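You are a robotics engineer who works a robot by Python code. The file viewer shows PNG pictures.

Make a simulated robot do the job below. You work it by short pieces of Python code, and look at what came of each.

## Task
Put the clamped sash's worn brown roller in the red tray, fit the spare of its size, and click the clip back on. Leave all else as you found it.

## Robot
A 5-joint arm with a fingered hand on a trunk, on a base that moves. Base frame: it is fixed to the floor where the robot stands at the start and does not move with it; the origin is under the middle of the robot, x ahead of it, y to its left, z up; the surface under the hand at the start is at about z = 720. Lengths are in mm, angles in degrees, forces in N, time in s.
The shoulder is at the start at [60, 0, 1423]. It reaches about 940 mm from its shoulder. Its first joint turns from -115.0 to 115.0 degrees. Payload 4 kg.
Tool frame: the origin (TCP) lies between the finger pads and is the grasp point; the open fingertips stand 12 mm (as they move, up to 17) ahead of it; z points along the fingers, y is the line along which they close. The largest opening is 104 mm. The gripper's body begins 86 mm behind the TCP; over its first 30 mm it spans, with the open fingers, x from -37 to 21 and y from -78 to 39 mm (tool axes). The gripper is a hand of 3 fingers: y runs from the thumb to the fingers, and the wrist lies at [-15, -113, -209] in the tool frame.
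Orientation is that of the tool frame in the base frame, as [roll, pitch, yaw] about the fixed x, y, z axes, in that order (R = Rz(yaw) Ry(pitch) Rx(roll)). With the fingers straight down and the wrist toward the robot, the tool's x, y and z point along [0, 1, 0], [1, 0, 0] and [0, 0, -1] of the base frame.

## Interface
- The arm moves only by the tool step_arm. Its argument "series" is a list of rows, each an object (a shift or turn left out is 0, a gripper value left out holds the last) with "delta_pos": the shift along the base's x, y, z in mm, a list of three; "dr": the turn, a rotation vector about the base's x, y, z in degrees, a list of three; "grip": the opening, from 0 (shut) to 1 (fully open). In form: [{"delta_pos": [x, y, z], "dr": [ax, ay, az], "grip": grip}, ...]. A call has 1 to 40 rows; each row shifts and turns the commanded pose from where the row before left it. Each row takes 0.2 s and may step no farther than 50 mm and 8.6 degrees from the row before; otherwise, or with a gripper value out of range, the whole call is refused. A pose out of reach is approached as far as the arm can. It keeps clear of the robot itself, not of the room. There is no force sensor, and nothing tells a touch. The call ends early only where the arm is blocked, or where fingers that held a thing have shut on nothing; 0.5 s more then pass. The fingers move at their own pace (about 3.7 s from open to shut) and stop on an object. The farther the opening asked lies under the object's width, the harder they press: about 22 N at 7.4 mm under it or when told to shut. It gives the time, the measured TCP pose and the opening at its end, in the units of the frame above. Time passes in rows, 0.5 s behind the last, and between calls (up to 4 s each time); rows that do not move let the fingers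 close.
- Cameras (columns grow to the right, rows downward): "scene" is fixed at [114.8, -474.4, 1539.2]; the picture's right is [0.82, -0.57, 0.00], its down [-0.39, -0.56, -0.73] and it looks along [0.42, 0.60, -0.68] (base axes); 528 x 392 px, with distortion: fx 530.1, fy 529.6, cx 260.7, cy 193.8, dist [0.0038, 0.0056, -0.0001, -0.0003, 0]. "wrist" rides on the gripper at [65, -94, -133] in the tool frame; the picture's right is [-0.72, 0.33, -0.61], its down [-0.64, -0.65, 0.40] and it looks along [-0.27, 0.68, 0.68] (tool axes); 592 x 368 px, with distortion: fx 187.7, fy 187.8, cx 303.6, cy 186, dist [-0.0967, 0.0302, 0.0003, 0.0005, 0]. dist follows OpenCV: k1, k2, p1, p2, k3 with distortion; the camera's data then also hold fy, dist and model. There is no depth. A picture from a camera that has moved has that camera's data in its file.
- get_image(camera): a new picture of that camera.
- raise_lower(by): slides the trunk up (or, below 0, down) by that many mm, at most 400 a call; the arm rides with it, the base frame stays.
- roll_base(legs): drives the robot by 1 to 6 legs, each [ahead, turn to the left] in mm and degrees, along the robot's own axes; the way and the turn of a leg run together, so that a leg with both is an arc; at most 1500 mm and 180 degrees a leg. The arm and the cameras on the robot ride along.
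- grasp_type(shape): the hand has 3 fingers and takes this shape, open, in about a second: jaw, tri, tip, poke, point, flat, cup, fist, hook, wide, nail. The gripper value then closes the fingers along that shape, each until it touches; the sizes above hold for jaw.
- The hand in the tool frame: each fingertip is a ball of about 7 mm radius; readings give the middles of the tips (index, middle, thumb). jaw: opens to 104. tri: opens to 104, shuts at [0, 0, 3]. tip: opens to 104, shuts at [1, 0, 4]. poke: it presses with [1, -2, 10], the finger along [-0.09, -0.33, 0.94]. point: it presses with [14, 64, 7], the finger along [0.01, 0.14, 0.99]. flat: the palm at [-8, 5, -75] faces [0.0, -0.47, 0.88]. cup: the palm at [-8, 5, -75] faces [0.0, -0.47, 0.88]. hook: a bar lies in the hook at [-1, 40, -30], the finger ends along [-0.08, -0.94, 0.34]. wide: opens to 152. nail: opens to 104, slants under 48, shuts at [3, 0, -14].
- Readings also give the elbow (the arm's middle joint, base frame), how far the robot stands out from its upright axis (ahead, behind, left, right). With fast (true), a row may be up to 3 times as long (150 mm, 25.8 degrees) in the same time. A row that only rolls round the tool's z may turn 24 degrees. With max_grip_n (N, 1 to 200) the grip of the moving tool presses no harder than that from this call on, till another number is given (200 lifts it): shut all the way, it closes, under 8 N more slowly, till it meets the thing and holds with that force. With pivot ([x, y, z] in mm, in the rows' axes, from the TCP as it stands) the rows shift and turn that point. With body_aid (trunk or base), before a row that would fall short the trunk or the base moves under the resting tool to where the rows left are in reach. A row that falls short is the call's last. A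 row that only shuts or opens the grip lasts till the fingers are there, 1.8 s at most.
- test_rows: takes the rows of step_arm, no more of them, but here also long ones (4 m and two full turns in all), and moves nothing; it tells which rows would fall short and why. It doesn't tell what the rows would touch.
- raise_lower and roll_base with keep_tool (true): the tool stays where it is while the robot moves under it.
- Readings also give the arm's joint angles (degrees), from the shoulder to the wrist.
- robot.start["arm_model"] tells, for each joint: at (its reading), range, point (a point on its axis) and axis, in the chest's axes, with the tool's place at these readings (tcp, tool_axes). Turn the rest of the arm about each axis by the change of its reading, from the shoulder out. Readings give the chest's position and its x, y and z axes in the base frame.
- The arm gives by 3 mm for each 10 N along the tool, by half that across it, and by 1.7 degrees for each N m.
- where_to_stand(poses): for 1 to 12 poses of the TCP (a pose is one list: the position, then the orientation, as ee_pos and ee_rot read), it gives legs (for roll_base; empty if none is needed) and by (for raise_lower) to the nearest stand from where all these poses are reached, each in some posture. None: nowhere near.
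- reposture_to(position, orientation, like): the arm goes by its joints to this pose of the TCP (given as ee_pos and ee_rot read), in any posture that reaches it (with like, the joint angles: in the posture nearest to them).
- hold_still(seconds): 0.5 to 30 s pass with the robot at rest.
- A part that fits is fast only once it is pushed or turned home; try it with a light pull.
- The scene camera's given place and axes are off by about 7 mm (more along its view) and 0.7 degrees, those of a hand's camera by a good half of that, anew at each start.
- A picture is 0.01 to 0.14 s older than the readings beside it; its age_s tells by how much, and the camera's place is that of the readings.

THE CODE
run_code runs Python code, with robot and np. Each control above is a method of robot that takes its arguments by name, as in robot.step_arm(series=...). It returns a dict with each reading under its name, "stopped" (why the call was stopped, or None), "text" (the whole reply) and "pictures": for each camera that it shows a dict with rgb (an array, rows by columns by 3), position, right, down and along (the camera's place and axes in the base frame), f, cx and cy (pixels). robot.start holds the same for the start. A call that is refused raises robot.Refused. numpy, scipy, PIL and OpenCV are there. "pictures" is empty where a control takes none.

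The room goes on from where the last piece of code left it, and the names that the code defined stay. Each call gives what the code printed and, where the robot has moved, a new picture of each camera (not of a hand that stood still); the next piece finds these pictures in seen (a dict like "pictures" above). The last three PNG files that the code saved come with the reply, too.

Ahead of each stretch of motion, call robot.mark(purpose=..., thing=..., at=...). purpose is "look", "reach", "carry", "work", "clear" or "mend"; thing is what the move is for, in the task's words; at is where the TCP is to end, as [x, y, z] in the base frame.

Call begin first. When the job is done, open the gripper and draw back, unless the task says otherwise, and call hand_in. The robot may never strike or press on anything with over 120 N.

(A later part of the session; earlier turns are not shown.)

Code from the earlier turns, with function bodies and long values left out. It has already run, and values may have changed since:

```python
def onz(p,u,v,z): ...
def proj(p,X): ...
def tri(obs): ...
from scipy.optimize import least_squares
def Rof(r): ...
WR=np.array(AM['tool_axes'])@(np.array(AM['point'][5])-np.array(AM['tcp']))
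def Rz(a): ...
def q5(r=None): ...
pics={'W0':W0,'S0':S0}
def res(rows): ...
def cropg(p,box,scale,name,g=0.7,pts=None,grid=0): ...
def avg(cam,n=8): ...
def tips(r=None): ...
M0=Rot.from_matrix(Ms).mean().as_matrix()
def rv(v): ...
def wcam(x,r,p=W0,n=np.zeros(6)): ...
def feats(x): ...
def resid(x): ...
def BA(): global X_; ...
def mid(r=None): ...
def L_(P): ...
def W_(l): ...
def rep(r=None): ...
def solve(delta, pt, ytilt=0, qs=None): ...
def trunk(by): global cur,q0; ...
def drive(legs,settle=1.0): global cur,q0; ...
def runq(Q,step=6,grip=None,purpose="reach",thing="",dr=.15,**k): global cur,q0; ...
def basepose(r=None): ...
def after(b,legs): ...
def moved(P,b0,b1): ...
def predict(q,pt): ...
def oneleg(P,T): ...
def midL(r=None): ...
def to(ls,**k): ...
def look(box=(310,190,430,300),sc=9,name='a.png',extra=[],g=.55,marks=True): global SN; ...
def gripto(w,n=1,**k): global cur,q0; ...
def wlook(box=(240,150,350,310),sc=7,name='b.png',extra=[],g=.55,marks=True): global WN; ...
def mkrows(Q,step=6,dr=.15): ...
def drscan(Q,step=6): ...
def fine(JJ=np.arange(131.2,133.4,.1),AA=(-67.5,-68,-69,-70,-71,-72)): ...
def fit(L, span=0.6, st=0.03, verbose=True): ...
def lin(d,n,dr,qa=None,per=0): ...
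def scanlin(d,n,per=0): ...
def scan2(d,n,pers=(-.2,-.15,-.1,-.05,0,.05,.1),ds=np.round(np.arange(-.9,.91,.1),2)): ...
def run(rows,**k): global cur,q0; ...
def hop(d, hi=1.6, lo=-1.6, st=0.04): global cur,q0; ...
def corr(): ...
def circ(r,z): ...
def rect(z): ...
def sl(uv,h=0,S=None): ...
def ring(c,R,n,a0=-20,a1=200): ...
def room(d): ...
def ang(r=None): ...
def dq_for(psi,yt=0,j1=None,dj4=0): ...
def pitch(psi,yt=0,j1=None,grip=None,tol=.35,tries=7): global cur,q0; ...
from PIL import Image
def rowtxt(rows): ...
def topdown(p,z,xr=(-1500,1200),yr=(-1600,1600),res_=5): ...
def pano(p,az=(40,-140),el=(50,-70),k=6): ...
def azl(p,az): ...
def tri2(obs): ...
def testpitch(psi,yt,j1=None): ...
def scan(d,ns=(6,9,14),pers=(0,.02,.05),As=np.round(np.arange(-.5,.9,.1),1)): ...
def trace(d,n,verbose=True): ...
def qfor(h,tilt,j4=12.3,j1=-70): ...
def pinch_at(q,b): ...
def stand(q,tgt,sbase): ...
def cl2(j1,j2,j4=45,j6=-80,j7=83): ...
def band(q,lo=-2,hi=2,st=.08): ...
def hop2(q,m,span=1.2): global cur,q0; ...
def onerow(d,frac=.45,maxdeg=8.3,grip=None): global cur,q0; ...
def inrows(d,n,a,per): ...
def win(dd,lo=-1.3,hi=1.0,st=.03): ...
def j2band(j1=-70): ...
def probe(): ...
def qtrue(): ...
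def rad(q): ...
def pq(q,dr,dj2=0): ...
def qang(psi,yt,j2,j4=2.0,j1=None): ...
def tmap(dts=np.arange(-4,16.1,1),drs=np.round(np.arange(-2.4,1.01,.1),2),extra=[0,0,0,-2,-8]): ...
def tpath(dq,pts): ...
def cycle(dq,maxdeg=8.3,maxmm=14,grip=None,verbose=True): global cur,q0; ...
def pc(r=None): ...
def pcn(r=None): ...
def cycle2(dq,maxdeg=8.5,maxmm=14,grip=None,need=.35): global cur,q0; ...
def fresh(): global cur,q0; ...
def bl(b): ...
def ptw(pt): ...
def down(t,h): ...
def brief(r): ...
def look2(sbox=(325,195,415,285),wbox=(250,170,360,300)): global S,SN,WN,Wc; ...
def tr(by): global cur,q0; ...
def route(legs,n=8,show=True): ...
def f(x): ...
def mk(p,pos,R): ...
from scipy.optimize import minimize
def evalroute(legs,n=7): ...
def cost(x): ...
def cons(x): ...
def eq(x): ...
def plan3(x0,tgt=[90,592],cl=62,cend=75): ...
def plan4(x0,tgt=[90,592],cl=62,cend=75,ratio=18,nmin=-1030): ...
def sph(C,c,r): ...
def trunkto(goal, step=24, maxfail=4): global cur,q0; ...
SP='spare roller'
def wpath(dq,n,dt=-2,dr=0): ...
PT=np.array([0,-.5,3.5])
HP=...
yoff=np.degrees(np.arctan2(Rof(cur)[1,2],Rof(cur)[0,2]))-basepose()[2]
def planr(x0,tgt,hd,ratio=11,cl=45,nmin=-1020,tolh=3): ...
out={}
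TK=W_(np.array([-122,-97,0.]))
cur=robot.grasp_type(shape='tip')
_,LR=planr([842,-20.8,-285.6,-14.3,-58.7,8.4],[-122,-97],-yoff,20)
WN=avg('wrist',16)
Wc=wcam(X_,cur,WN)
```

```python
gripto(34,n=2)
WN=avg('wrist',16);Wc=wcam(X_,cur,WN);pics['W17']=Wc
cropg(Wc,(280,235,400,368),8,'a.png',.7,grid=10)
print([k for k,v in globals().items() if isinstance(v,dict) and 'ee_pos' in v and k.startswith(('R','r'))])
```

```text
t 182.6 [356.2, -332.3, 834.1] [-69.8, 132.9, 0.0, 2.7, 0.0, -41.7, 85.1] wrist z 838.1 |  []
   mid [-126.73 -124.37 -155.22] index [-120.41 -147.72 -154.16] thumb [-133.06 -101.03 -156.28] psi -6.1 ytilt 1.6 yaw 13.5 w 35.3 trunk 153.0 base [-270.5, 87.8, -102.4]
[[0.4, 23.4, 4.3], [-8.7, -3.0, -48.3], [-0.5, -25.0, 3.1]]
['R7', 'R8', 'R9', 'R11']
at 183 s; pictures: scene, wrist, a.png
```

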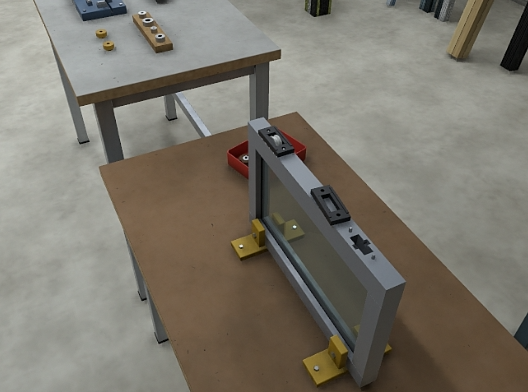

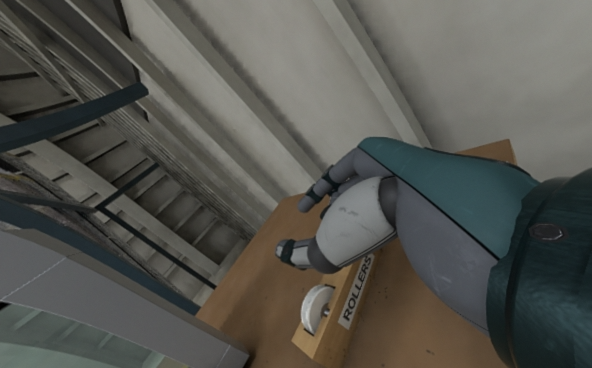

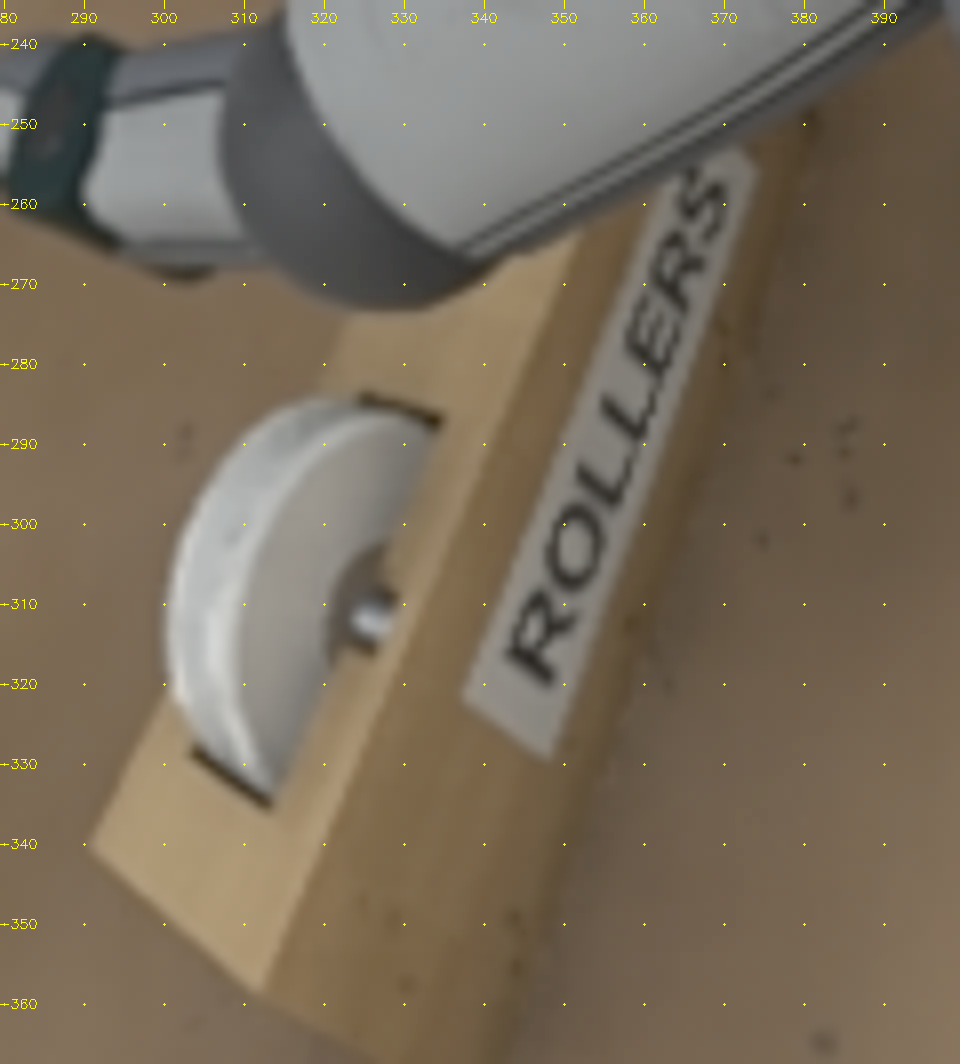

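```python
def recal(p):
    Rc=np.array([p['right'],p['down'],p['along']]).T;R=Rc@np.linalg.inv(M0);P=np.array(p['position'])-R@np.array([65,-94,-133])
    return mk(p,P+R@(np.array([65,-94,-133])+X_[6:9]),R@rv(X_[9:12])@M0)
W6c=recal(pics['W6']);W17=pics['W17']
# rack frame: origin at top front-left corner; a across, b along (to the right = negative s)
def RK(x,a,b,c=0): return W_(np.r_[x[0],x[1],x[2]]+Rz(x[3])@np.array([a,-b,c]))
def rres(x):
    w,Ln,a0,a1,b0,b1,b2,b3,lb,lc=x[4:14];r=[]
    for C,pt,uv in [(W17,(0,0),(312.3,358.3)),(W17,(w,0),(290.5,340.3)),(W17,(a0,b0),(313.3,335.8)),(W17,(a1,b0),(303.5,329)),(W17,(a0,b1),(334.7,287)),(W17,(a1,b1),(324.5,283.8)),(W17,(0,lb,lc),(374.3,256)),(W17,(0,Ln-lb,lc),(348.3,329.7)),
                    (W6c,(0,Ln),(279.5,299.5)),(W6c,(0,Ln,720-X_[14]-x[2]),(298.5,310)),(W6c,(0,lb,lc),(285.5,332)),(W6c,(a0,b3),(271.5,312.3)),(W6c,(a1,b3),(266.5,311)),(W6c,(a0,b2),(260.5,339.5)),(W6c,(a1,b2),(256,337)),(W6c,(a0,b1),(247.5,367)),(W6c,(a1,b1),(243.5,365.5))]:
        r+=list(proj(C,RK(x,*pt))[0]-uv+(x[14:16] if C is W6c else 0))
    for C,c,uv in [(W17,0,(352.5,262)),(W17,720-X_[14]-x[2],(342.5,367)),(W17,720-X_[14]-x[2],(381,254)),(W6c,0,(253.3,367))]:
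        U=proj(C,[RK(x,0,b,c) for b in np.linspace(-20,Ln+10,400)]);r.append(np.linalg.norm(U+(x[14:16] if C is W6c else 0)-uv,axis=1).min())
    return np.r_[r,x[14:16]*.7]
o=least_squares(rres,[-135,-40,-230,0,32,130,9,23,15,60,80,115,100,-28,0,0]);XR=o.x;print(XR.round(1),np.abs(o.fun).max())
print('slot lengths',XR[9]-XR[8],XR[11]-XR[10],'width',XR[7]-XR[6])
RC=L_(RK(XR,(XR[6]+XR[7])/2,(XR[10]+XR[11])/2));print('right roller',RC,'left',L_(RK(XR,(XR[6]+XR[7])/2,(XR[8]+XR[9])/2)))
RC2=L_(RK(XR,(XR[6]+XR[7])/2,(XR[8]+XR[9])/2))
cropg(W6c,(235,290,305,368),12,'a.png',.7,pts=[ring(RC+[0,0,-3],16,n,10,170) for n in (-5,5)])
cropg(W17,(285,270,355,350),12,'b.png',.7,pts=[ring(RC2+[0,0,-3],R,-5,10,170) for R in (16,20)])
```

```text
[-137.2  -45.9 -229.4    0.2   32.2  146.9    9.2   23.6   13.7   59.6
   92.2  127.8  113.2  -29.4   -0.    -1.3] 1.6667877878665394
slot lengths 45.86575190861863 35.63105535350178 width 14.363256356759445
right roller [-120.5  -155.8  -229.41] left [-120.7   -82.44 -229.41]
at 183 s; pictures: a.png, b.png
```

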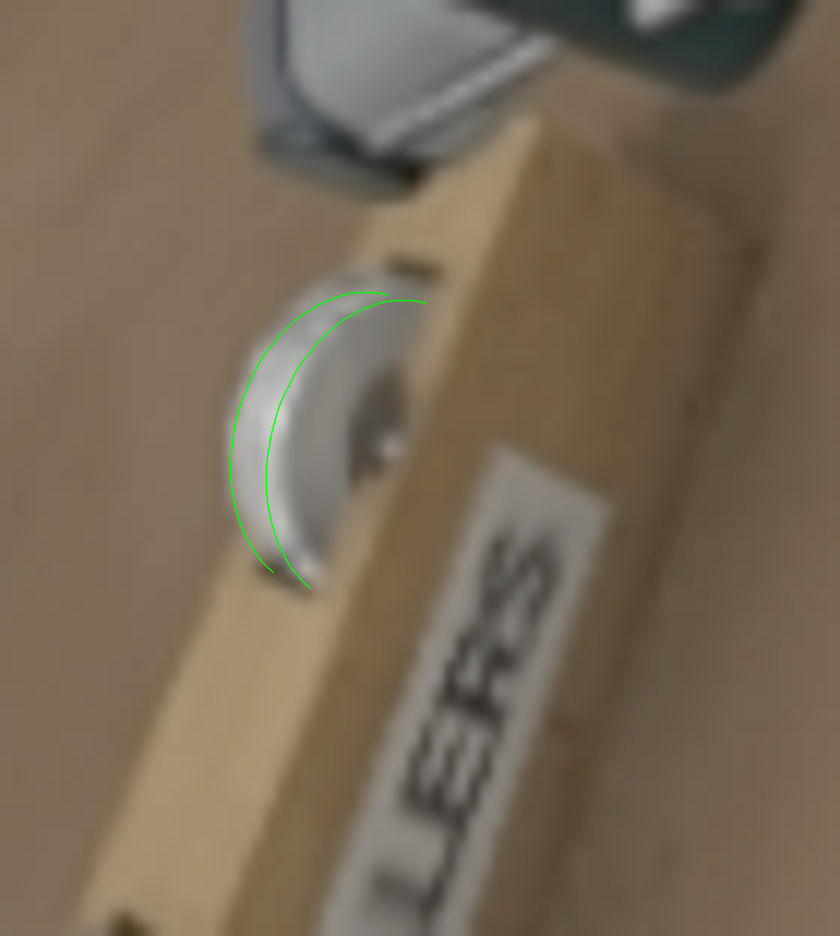

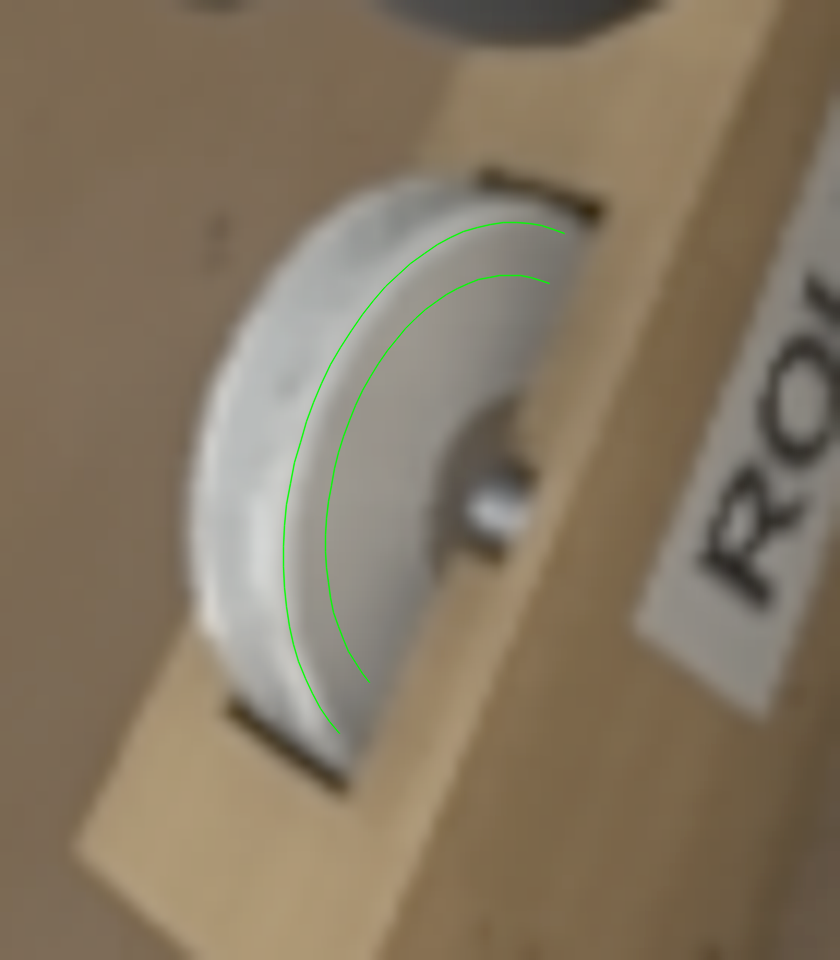

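```python
HP['index']=([0,25,3],9);HP['thumb']=([0,-25,2],9);HP['pip']=([-5,42,-30],14)
c=[planr(x0,RC[:2],-yoff,20,tolh=4) for x0 in ([180,-6,-230,-11,-40,7],[250,-8,-250,-3],[200,-10,-200,2])]
LR=min(c,key=lambda z:z[0]+.3*len(z[1] or []))[1];route(LR,3);
```

```text
[ 203.4  -10.2 -236.5  -11.8  -60.2   12.5] 5.7 True -0.0
[ 428.   -21.4 -571.6    7.9] 10.3 True -0.0
[ 428.   -21.4 -571.6    7.9] 10.3 True 0.0
[-820.  125.  -97.] roller [-153. -232. -155.] thumb 244 rib 727 legs 815 694
[-830.   58. -100.] roller [-185. -338. -155.] thumb 350 rib 670 legs 870 666
[-844.   -8. -104.] roller [-224. -442. -155.] thumb 459 rib 617 legs 928 649

[-823.   68. -108.] roller [-234. -408. -155.] thumb 432 rib 675 legs 858 665
[-797.  142. -111.] roller [-242. -373. -155.] thumb 406 rib 734 legs 787 684
[-765.  214. -115.] roller [-247. -337. -155.] thumb 379 rib 792 legs 714 707

[-757.  233. -111.] roller [-200. -280. -155.] thumb 306 rib 808 legs 696 714
[-751.  252. -107.] roller [-158. -219. -155.] thumb 233 rib 824 legs 679 723
[-745.  271. -103.] roller [-121. -156. -155.] thumb 161 rib 842 legs 663 734
at 183 s; pictures: none, as the robot has not moved
```

```python
drive(LR[:2],settle=0);print(bl(basepose()))
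WN=avg('wrist',16);Wc=wcam(X_,cur,WN);pics['W18']=Wc
lg=oneleg(ptw(PT),W_(RC));print(lg,bl(after(basepose(),[lg])))
```

```text
t 186.0 [204.3, -523.2, 834.0] [-69.9, 132.8, 0.0, 2.9, 0.0, -41.8, 85.1] wrist z 838.2 |  []
   mid [-247.15 -338.14 -155.41] index [-250.05 -362.56 -154.48] thumb [-244.24 -313.72 -156.35] psi -6.1 ytilt 1.5 yaw -8.5 w 35.2 trunk 153.0 base [-217.6, 102.8, -124.4]
[-763.97  215.75 -115.33]
[-62.76  12.33] [-743.4   274.92 -103.  ]
at 186 s; pictures: scene, wrist
```

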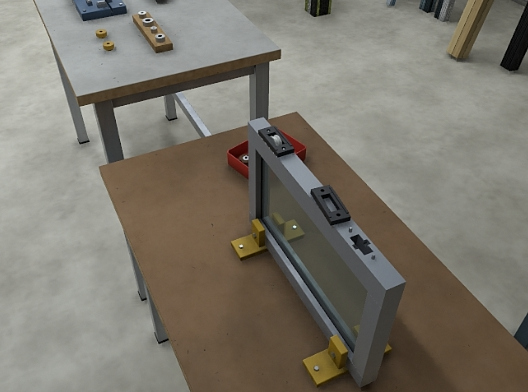

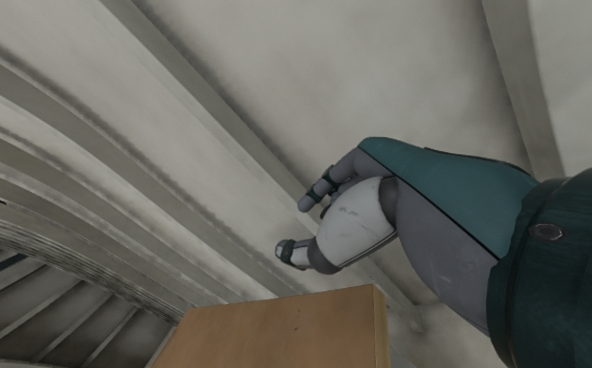

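```python
TK=W_(RC);TK[2]=834
robot.mark(purpose='reach',thing=SP,at=TK.round(1).tolist())
drive([np.array(lg)*.72],settle=.7)
WN=avg('wrist',16);Wc=wcam(X_,cur,WN);pics['W19']=Wc
U=proj(Wc,W_(RC))[0];print(U)
box=(int(U[0])-45,min(int(U[1])-45,278),int(U[0])+45,min(int(U[1])+45,368))
slot=[RK(XR,a,b) for a,b in [(XR[6],XR[10]),(XR[7],XR[10]),(XR[7],XR[11]),(XR[6],XR[11]),(XR[6],XR[10])]]
cropg(Wc,box,11,'a.png',.7,grid=5)
cropg(Wc,box,11,'b.png',.7,pts=[slot,[RK(XR,0,60),RK(XR,0,100),RK(XR,0,XR[5]),RK(XR,XR[4],XR[5]),RK(XR,XR[4],100)]]+[ring(RC+[0,0,-3],16,n,10,170) for n in (-5,5)])
```

```text
t 187.3 [319.7, -409.7, 834.2] [-69.8, 132.6, 0.0, 3.2, 0.0, -41.9, 85.1] wrist z 838.0 |  []
   mid [-150.92 -208.13 -155.41] index [-149.96 -232.7  -154.42] thumb [-151.87 -183.55 -156.41] psi -6.1 ytilt 1.7 yaw 0.5 w 35.2 trunk 153.0 base [-194.4, 143.6, -115.6]
[303.97 318.97]
at 188 s; pictures: scene, wrist, a.png, b.png
```

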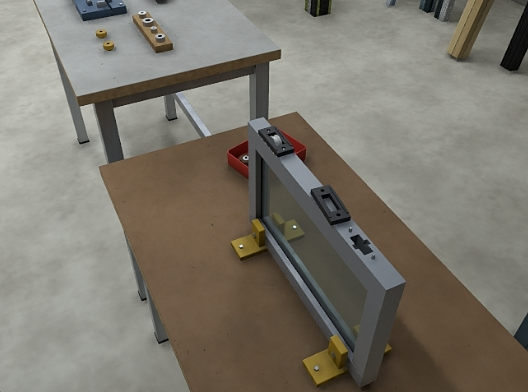

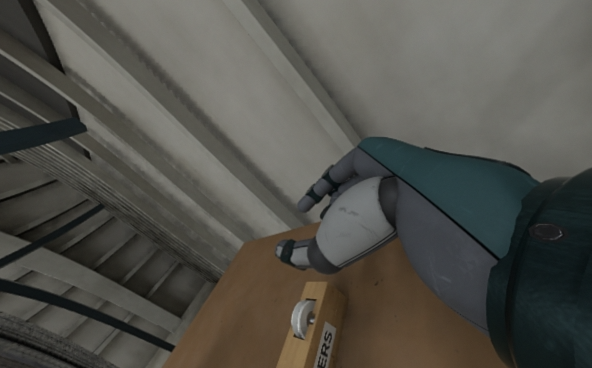

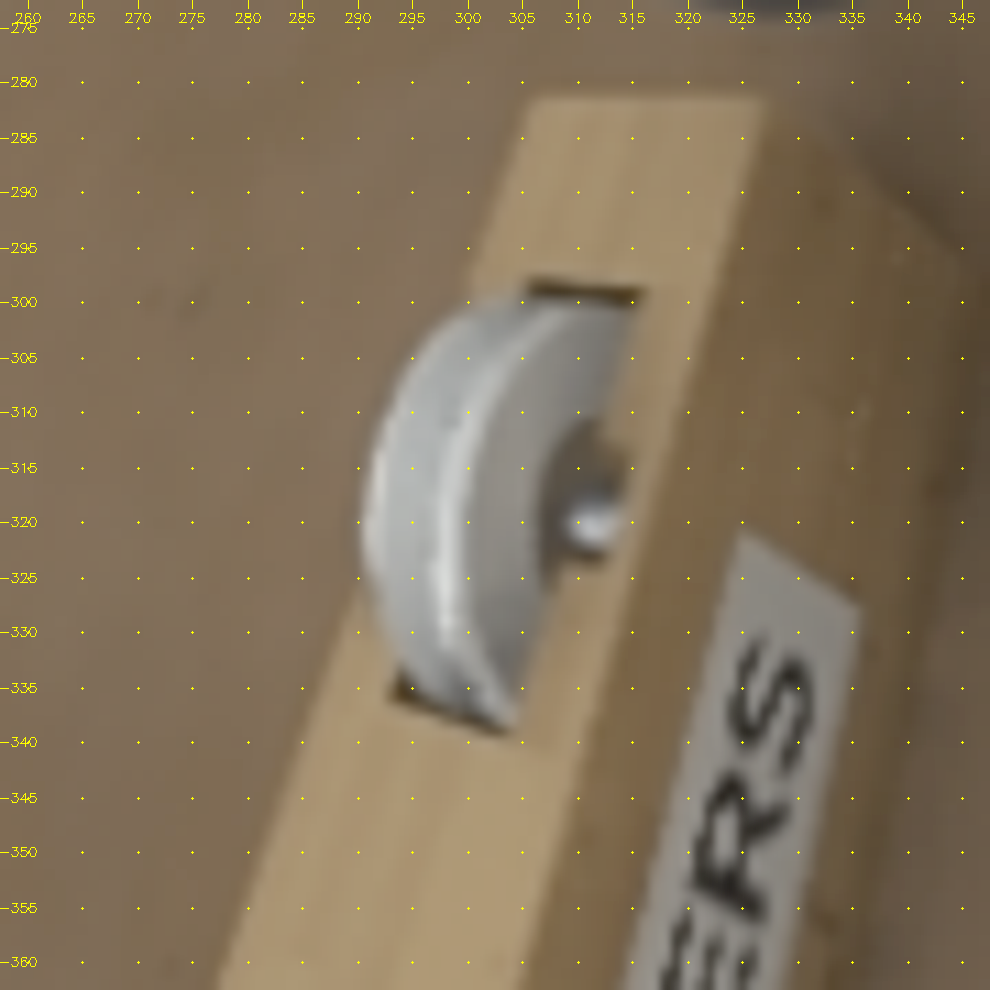

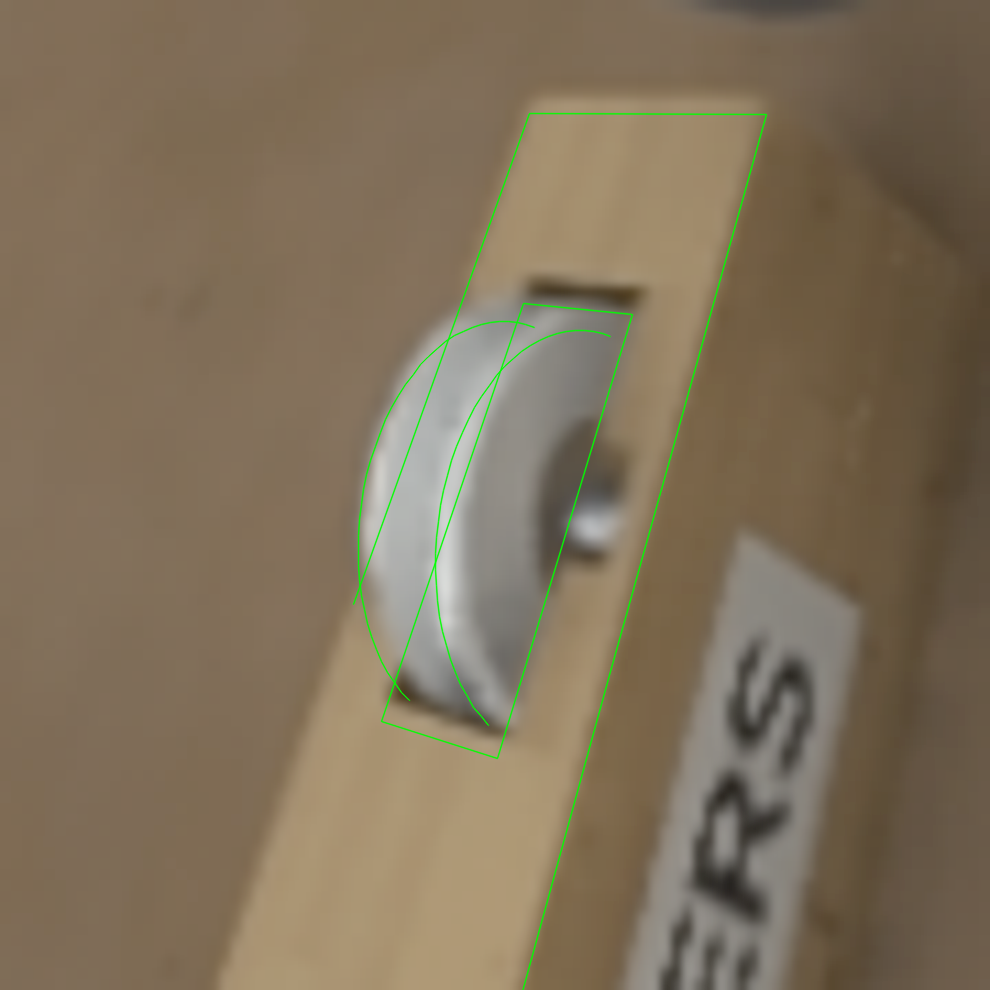

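```python
C4=[L_(onz(Wc,*uv,X_[14]+RC[2])) for uv in [(316.3,298.6),(305.2,297.7),(292.7,336.2),(304.3,339.9)]];print(np.round(C4,1));RC=np.mean(C4,0);print(RC)
lg=oneleg(ptw(PT),W_(RC));print(lg)
drive([lg],settle=0)
trunkto(153+48,24)
def lookr():
    global WN,Wc
    WN=avg('wrist',12);Wc=wcam(X_,cur,WN);e=W_(RC)-RK(XR,(XR[6]+XR[7])/2,(XR[10]+XR[11])/2)
    cropg(Wc,(250,170,370,320),7,'a.png',.6,grid=10)
    cropg(Wc,(230,170,390,368),5,'b.png',.6,pts=[[t] for t in tips()[::2]]+[[p+e for p in slot],[RK(XR,0,b)+e for b in np.linspace(0,XR[5],12)]+[RK(XR,XR[4],b)+e for b in np.linspace(XR[5],0,12)],[RK(XR,a,b) for a,b in [(XR[6],XR[8]),(XR[7],XR[8]),(XR[7],XR[9]),(XR[6],XR[9]),(XR[6],XR[8])]]])
    print('rel',[ (L_(t)-RC).round(1) for t in tips()[::2]],'PT',(L_(ptw(PT))-RC).round(1))
lookr();pics['W20']=Wc
```

```text
[[-128.4 -176.1 -229.4]
 [-112.3 -176.  -229.4]
 [-113.2 -139.5 -229.4]
 [-129.1 -139.5 -229.4]]
[-120.75 -157.77 -229.41]
[-14.57   3.4 ]
t 189.4 [356.5, -366.3, 834.7] [-69.8, 132.4, 0.0, 3.4, 0.0, -42.0, 85.1] wrist z 839.1 |  []
   mid [-120.92 -158.91 -154.72] index [-118.51 -183.39 -153.77] thumb [-123.33 -134.44 -155.68] psi -6.2 ytilt 1.6 yaw 3.9 w 35.2 trunk 153.0 base [-189.3, 152.9, -112.0]
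t 189.8 [356.5, -366.1, 834.7] [-69.8, 132.4, 0.0, 3.4, 0.0, -42.0, 85.1] wrist z 839.1 |  ["rm can: row 1 (row 1: the arm would meet the robot's body; short by 24.0 mm and 0.0 degrees)"]
   mid [-120.95 -158.71 -154.72] index [-118.54 -183.19 -153.77] thumb [-123.36 -134.24 -155.68] psi -6.2 ytilt 1.6 yaw 3.9 w 35.2 trunk 153.0 base [-189.3, 152.9, -112.0]
rel [array([  2.2, -25.4,  75.6]), array([-2.6, 23.5, 73.7])] PT [-0.4 -0.9 74.9]
at 190 s; pictures: scene, wrist, a.png, b.png
```

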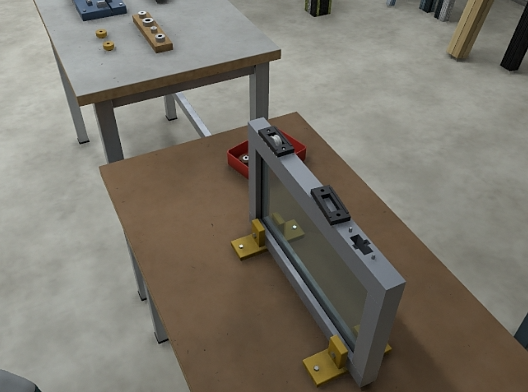

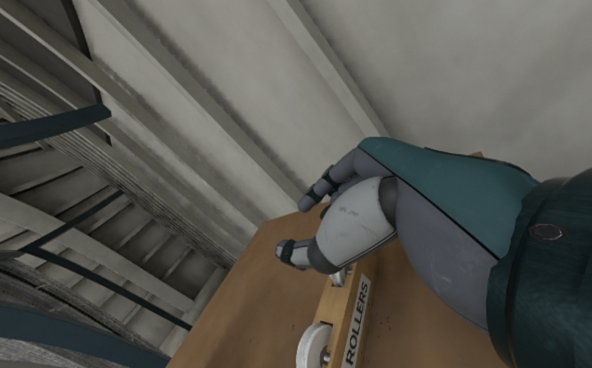

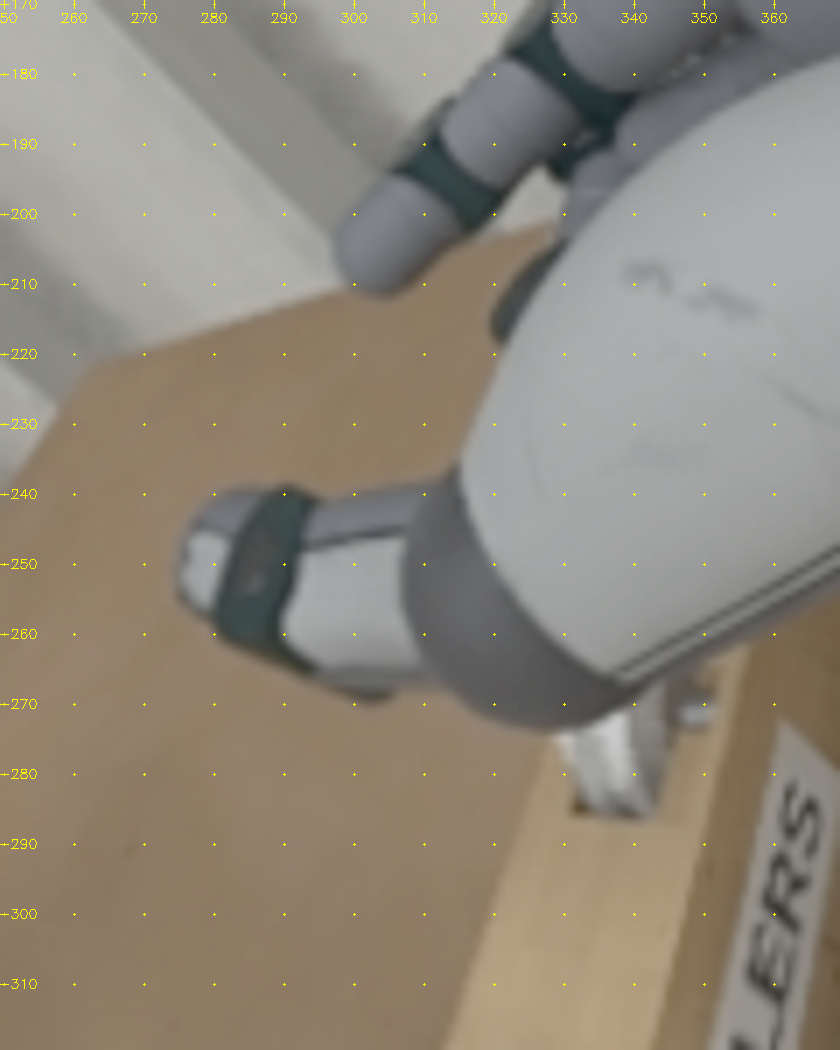

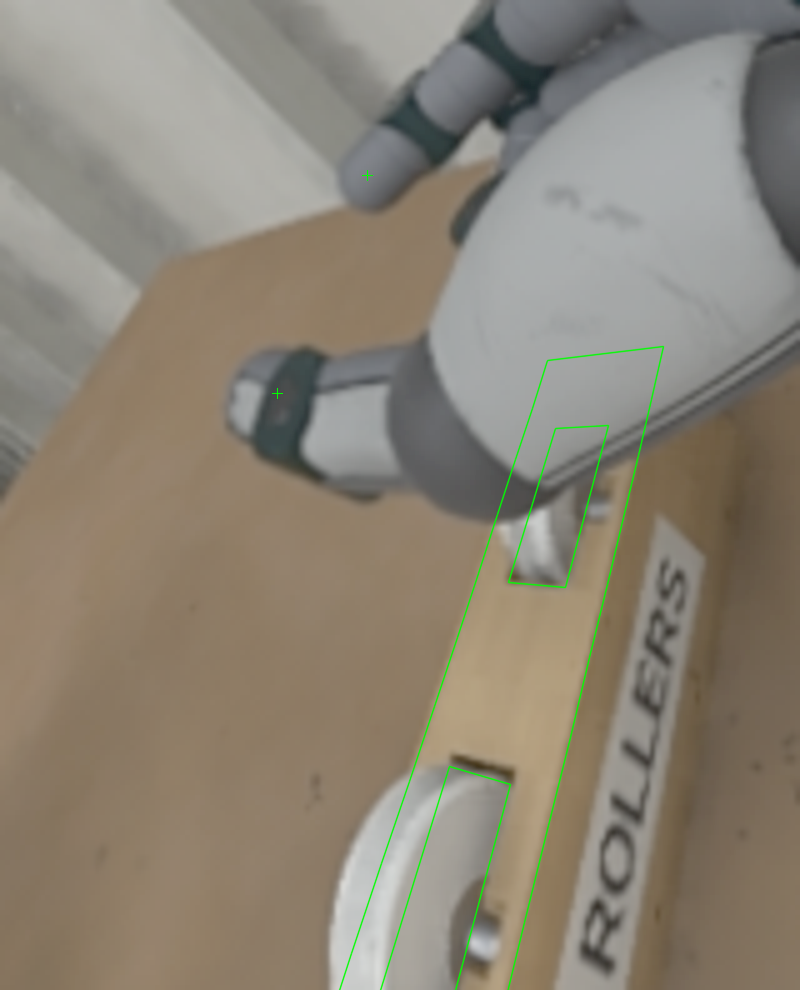

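```python
d=dq_for(-5.2,0);print(d,win([0,0,0,2,8],-2,1.3,.1))
rows=wpath(d,2,-1,-1.0);print(res(rows));run(rows)
print(win([0,0,0,2,8],-2,1.3,.1))
trunkto(153+48,24)
lookr();pics['W21']=Wc
```

```text
[0.   0.   0.   0.15 1.87] [(-2.0, -0.1)]
OK
t 190.5 [357.0, -364.6, 833.7] [-69.9, 133.5, 0.0, 1.5, 0.0, -40.8, 86.9] wrist z 837.2 |  []
   mid [-120.68 -157.14 -155.64] index [-118.31 -181.64 -155.34] thumb [-123.05 -132.65 -155.94] psi -5.1 ytilt 0.0 yaw 3.9 w 35.2 trunk 153.0 base [-189.3, 152.9, -112.0]
[(-2.0, 1.2)]
t 191.5 [355.7, -364.7, 811.4] [-69.8, 133.2, 0.0, 2.0, 0.0, -41.1, 86.8] wrist z 814.9 |  []
t 192.4 [355.7, -365.0, 788.3] [-69.9, 133.2, 0.0, 2.1, 0.0, -41.2, 86.8] wrist z 791.6 |  []
   mid [-121.9  -157.74 -201.04] index [-119.53 -182.23 -200.69] thumb [-124.27 -133.25 -201.38] psi -5.1 ytilt 0.1 yaw 3.9 w 35.2 trunk 201.0 base [-189.3, 152.9, -112.0]
rel [array([  1.2, -24.5,  28.7]), array([-3.5, 24.5, 28. ])] PT [-1.4  0.1 28.5]
at 192 s; pictures: scene, wrist, a.png, b.png
```

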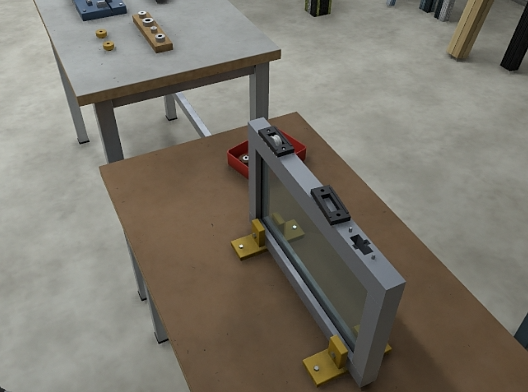

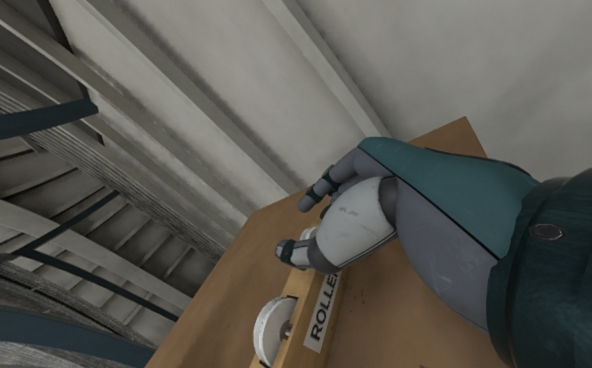

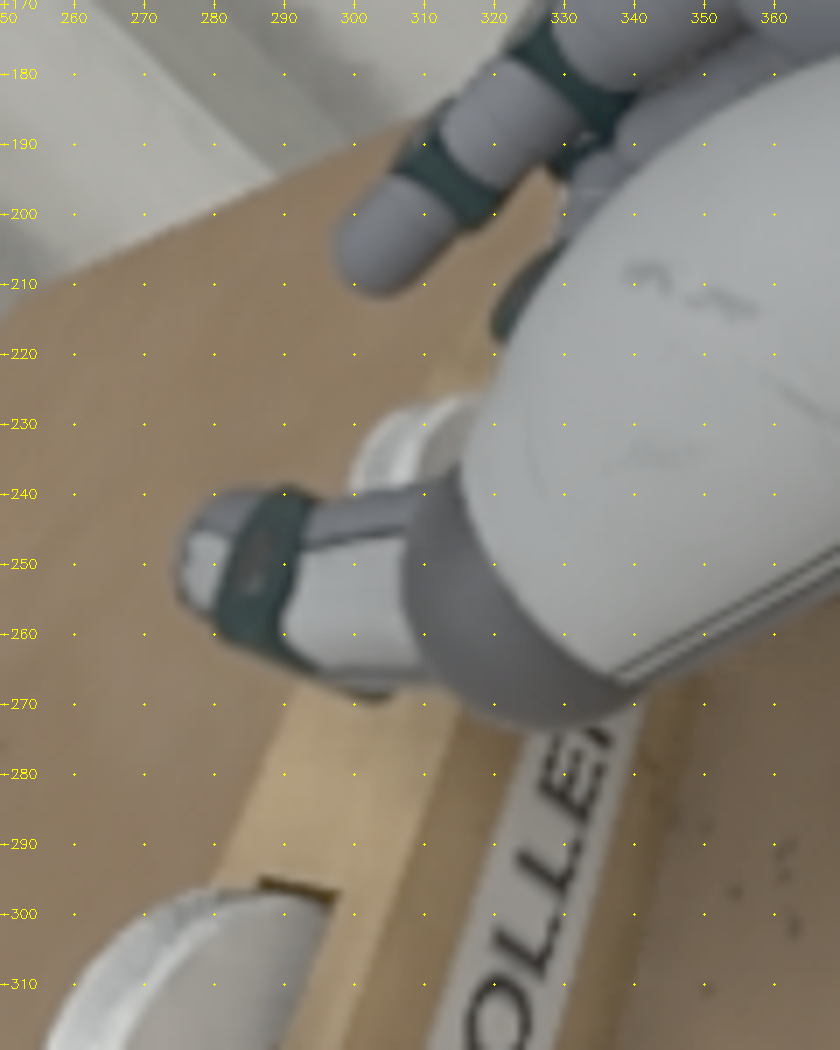

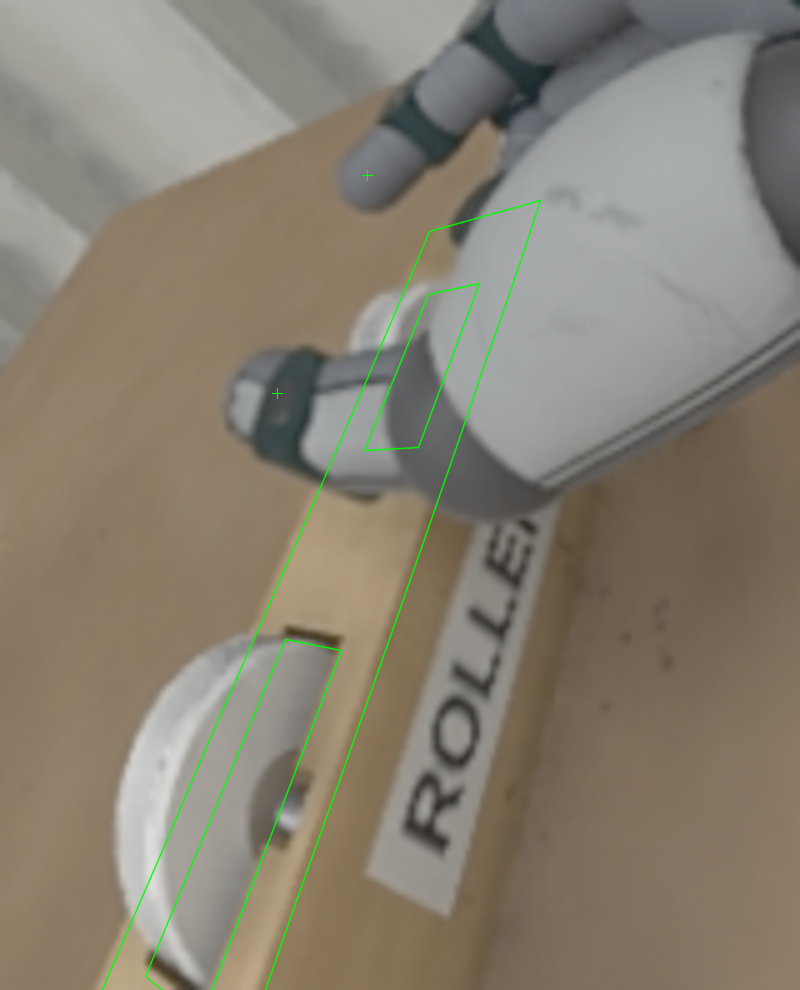

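```python
for a,b,c in [((319.7,320.9),(286.3,294.6),(324.5,283.6)),((332.9,323.4),(298.2,297.1),(334.9,286.8))]:
    X,e=tri([(pics['W20'],*a),(pics['W21'],*b)]);print(L_(X).round(1),e)
    X,e=tri([(pics['W20'],*a),(pics['W21'],*b),(W17,*c)]);print(L_(X).round(1),e)
    for h in (-230,-229,-228): print('   ',h,L_(onz(pics['W21'],*b,X_[14]+h)).round(1),L_(onz(pics['W20'],*a,X_[14]+h)).round(1))
cropg(pics['W20'],(305,305,350,340),18,'a.png',.7,grid=5);cropg(pics['W21'],(272,280,317,315),18,'b.png',.7,grid=5)
```

```text
[-116.4 -106.2 -226. ] [array([ 0. , -0.1]), array([-0.1,  0.1])]
[-115.5 -105.8 -226.9] [array([-0.2,  0.7]), array([-0.2,  1.1]), array([ 0.4, -1.3])]
    -230 [-110.9 -107.6 -230. ] [-112.7 -107.  -230. ]
    -229 [-112.3 -107.3 -229. ] [-113.6 -106.8 -229. ]
    -228 [-113.7 -106.9 -228. ] [-114.6 -106.6 -228. ]
[-130.1 -106.9 -227.3] [array([-0.2,  0.5]), array([ 0.2, -0.5])]
[-129.1 -106.4 -228.4] [array([-0.6,  1.3]), array([0.1, 0.6]), array([ 0.6, -1.4])]
    -230 [-126.7 -107.3 -230. ] [-127.9 -107.9 -230. ]
    -229 [-127.9 -107.  -229. ] [-128.8 -107.7 -229. ]
    -228 [-129.2 -106.7 -228. ] [-129.6 -107.4 -228. ]
at 192 s; pictures: a.png, b.png
```

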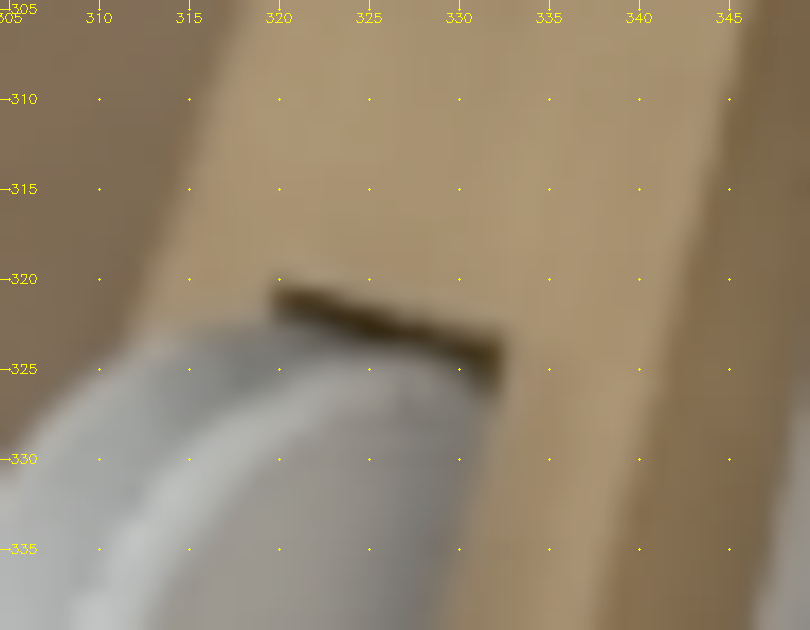

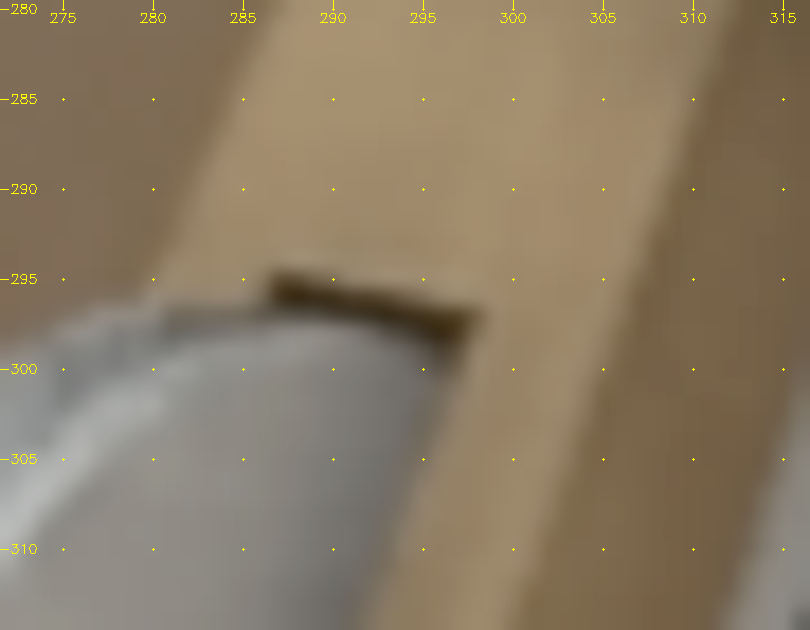

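```python
RC=np.array([-121.8,-157.5,-228.])
robot.mark(purpose='reach',thing=SP,at=(np.array(cur['ee_pos'])+[0,0,-20]).round(1).tolist())
trunkto(221,24);print(cur['fingertips'])
lookr();pics['W22']=Wc
for uv in []: pass
cropg(Wc,(255,265,300,300),18,'c.png',.7,grid=5)
```

```text
t 193.3 [357.3, -364.3, 768.6] [-69.9, 133.2, 0.0, 1.9, 0.0, -41.0, 86.8] wrist z 772.1 |  []
   mid [-120.36 -156.45 -220.24] index [-118.06 -181.3  -220.44] thumb [-122.66 -131.59 -220.05] psi -5.1 ytilt 0.0 yaw 3.9 w 35.2 trunk 221.0 base [-189.3, 152.9, -112.0]
[[0.2, 24.2, 4.4], [-8.9, -2.3, -46.4], [0.5, -25.7, 3.2]]
rel [array([  3.7, -23.8,   7.6]), array([-0.9, 25.9,  7.9])] PT [1.1 0.8 7.4]
at 193 s; pictures: scene, wrist, a.png, b.png, c.png
```

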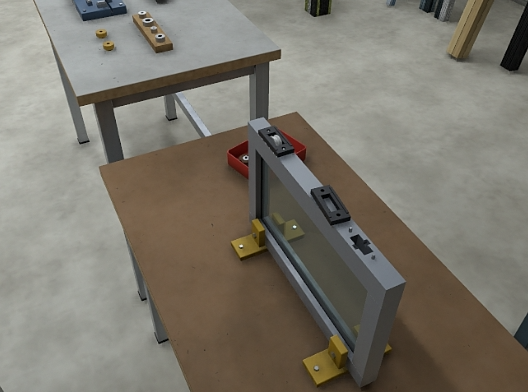

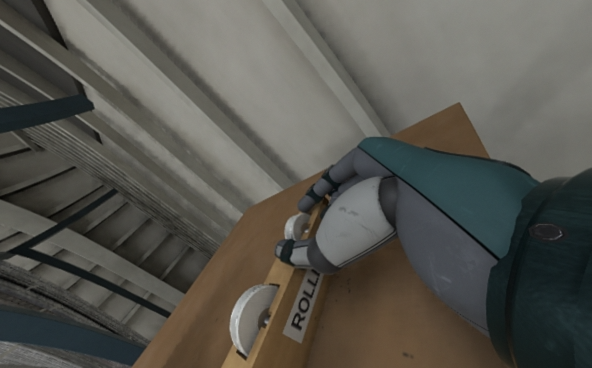

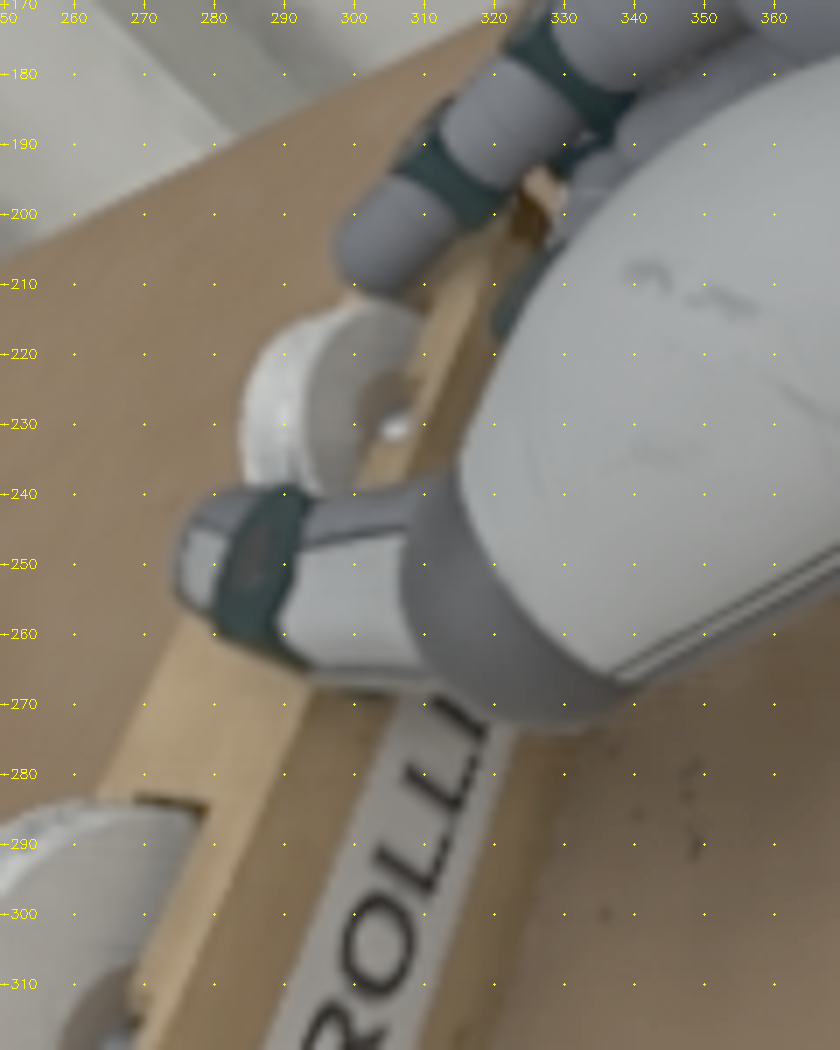

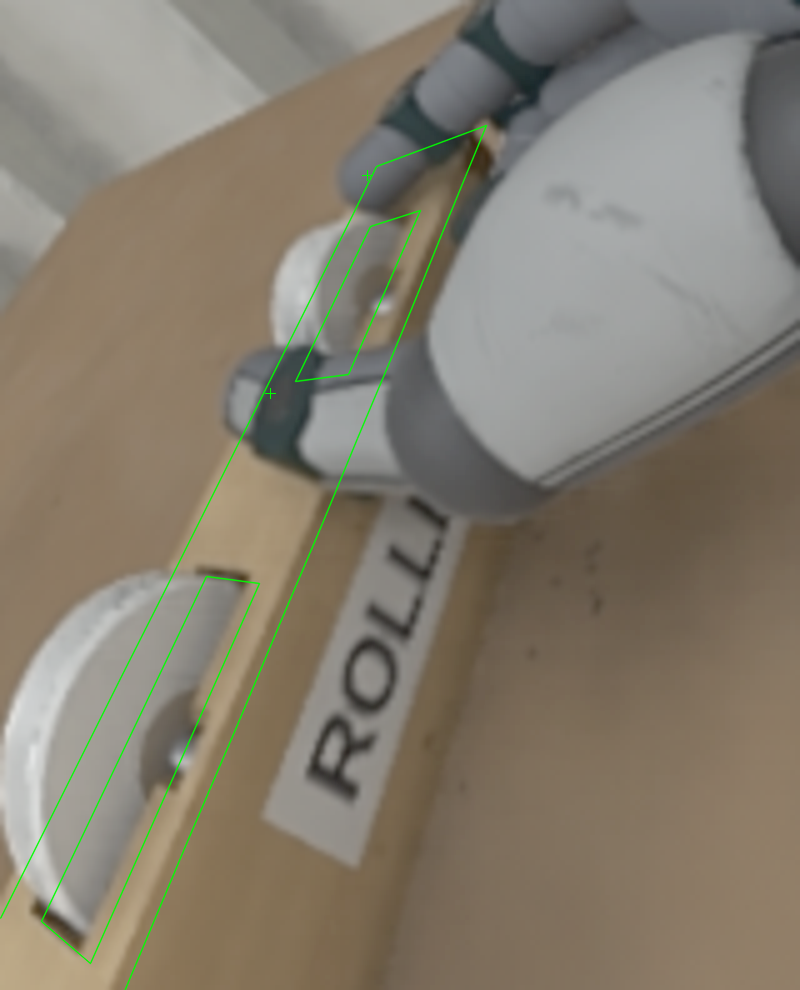

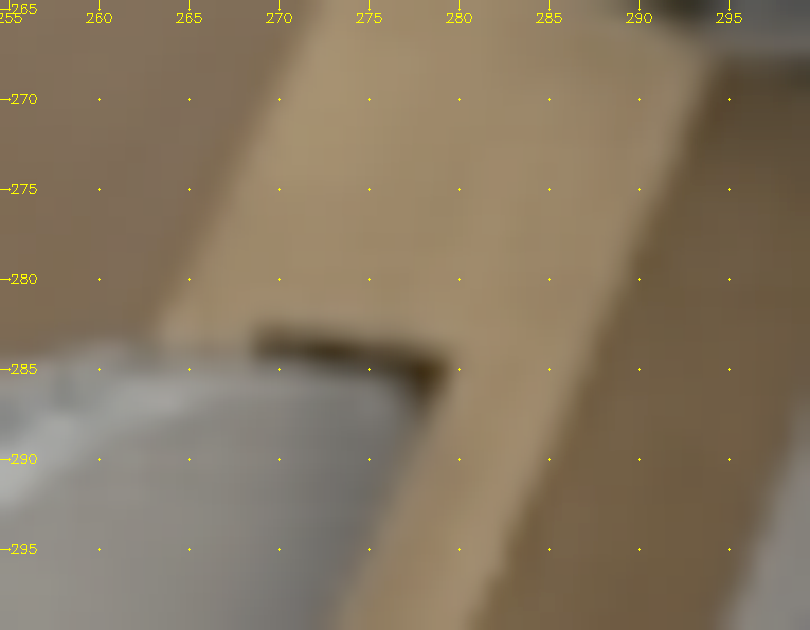

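```python
gripto(0,max_grip_n=8)
WN=avg('wrist');Wc=wcam(X_,cur,WN);pics['W23']=Wc;cropg(Wc,(265,185,335,275),10,'c.png',.6,grid=10)
robot.mark(purpose='carry',thing=SP,at=(np.array(cur['ee_pos'])+[0,0,11]).round(1).tolist())
trunkto(210,24);print(cur['fingertips'])
WN=avg('wrist');Wc=wcam(X_,cur,WN);pics['W24']=Wc;cropg(Wc,(265,185,335,275),10,'a.png',.6,grid=10)
```

```text
t 194.6 [357.3, -364.4, 768.6] [-69.9, 133.2, 0.0, 2.0, 0.0, -41.1, 86.8] wrist z 771.9 |  []
   mid [-120.72 -156.77 -220.11] index [-118.95 -176.75 -220.25] thumb [-122.48 -136.79 -219.97] psi -5.1 ytilt 0.1 yaw 3.9 w 25.8 trunk 221.0 base [-189.3, 152.9, -112.0]
[[0.3, 19.5, 3.8], [-8.6, -3.2, -51.7], [0.6, -20.6, 3.0]]
t 195.4 [355.6, -363.8, 777.4] [-69.9, 133.1, 0.0, 2.4, 0.0, -41.4, 86.8] wrist z 780.7 |  []
   mid [-122.32 -156.48 -211.73] index [-120.73 -176.42 -211.45] thumb [-123.92 -136.54 -212.  ] psi -5.1 ytilt 0.1 yaw 3.9 w 26.1 trunk 210.0 base [-189.3, 152.9, -112.0]
[[0.3, 19.5, 3.8], [-9.1, -3.6, -53.9], [-0.2, -20.5, 3.4]]
at 195 s; pictures: scene, wrist, c.png, a.png
```

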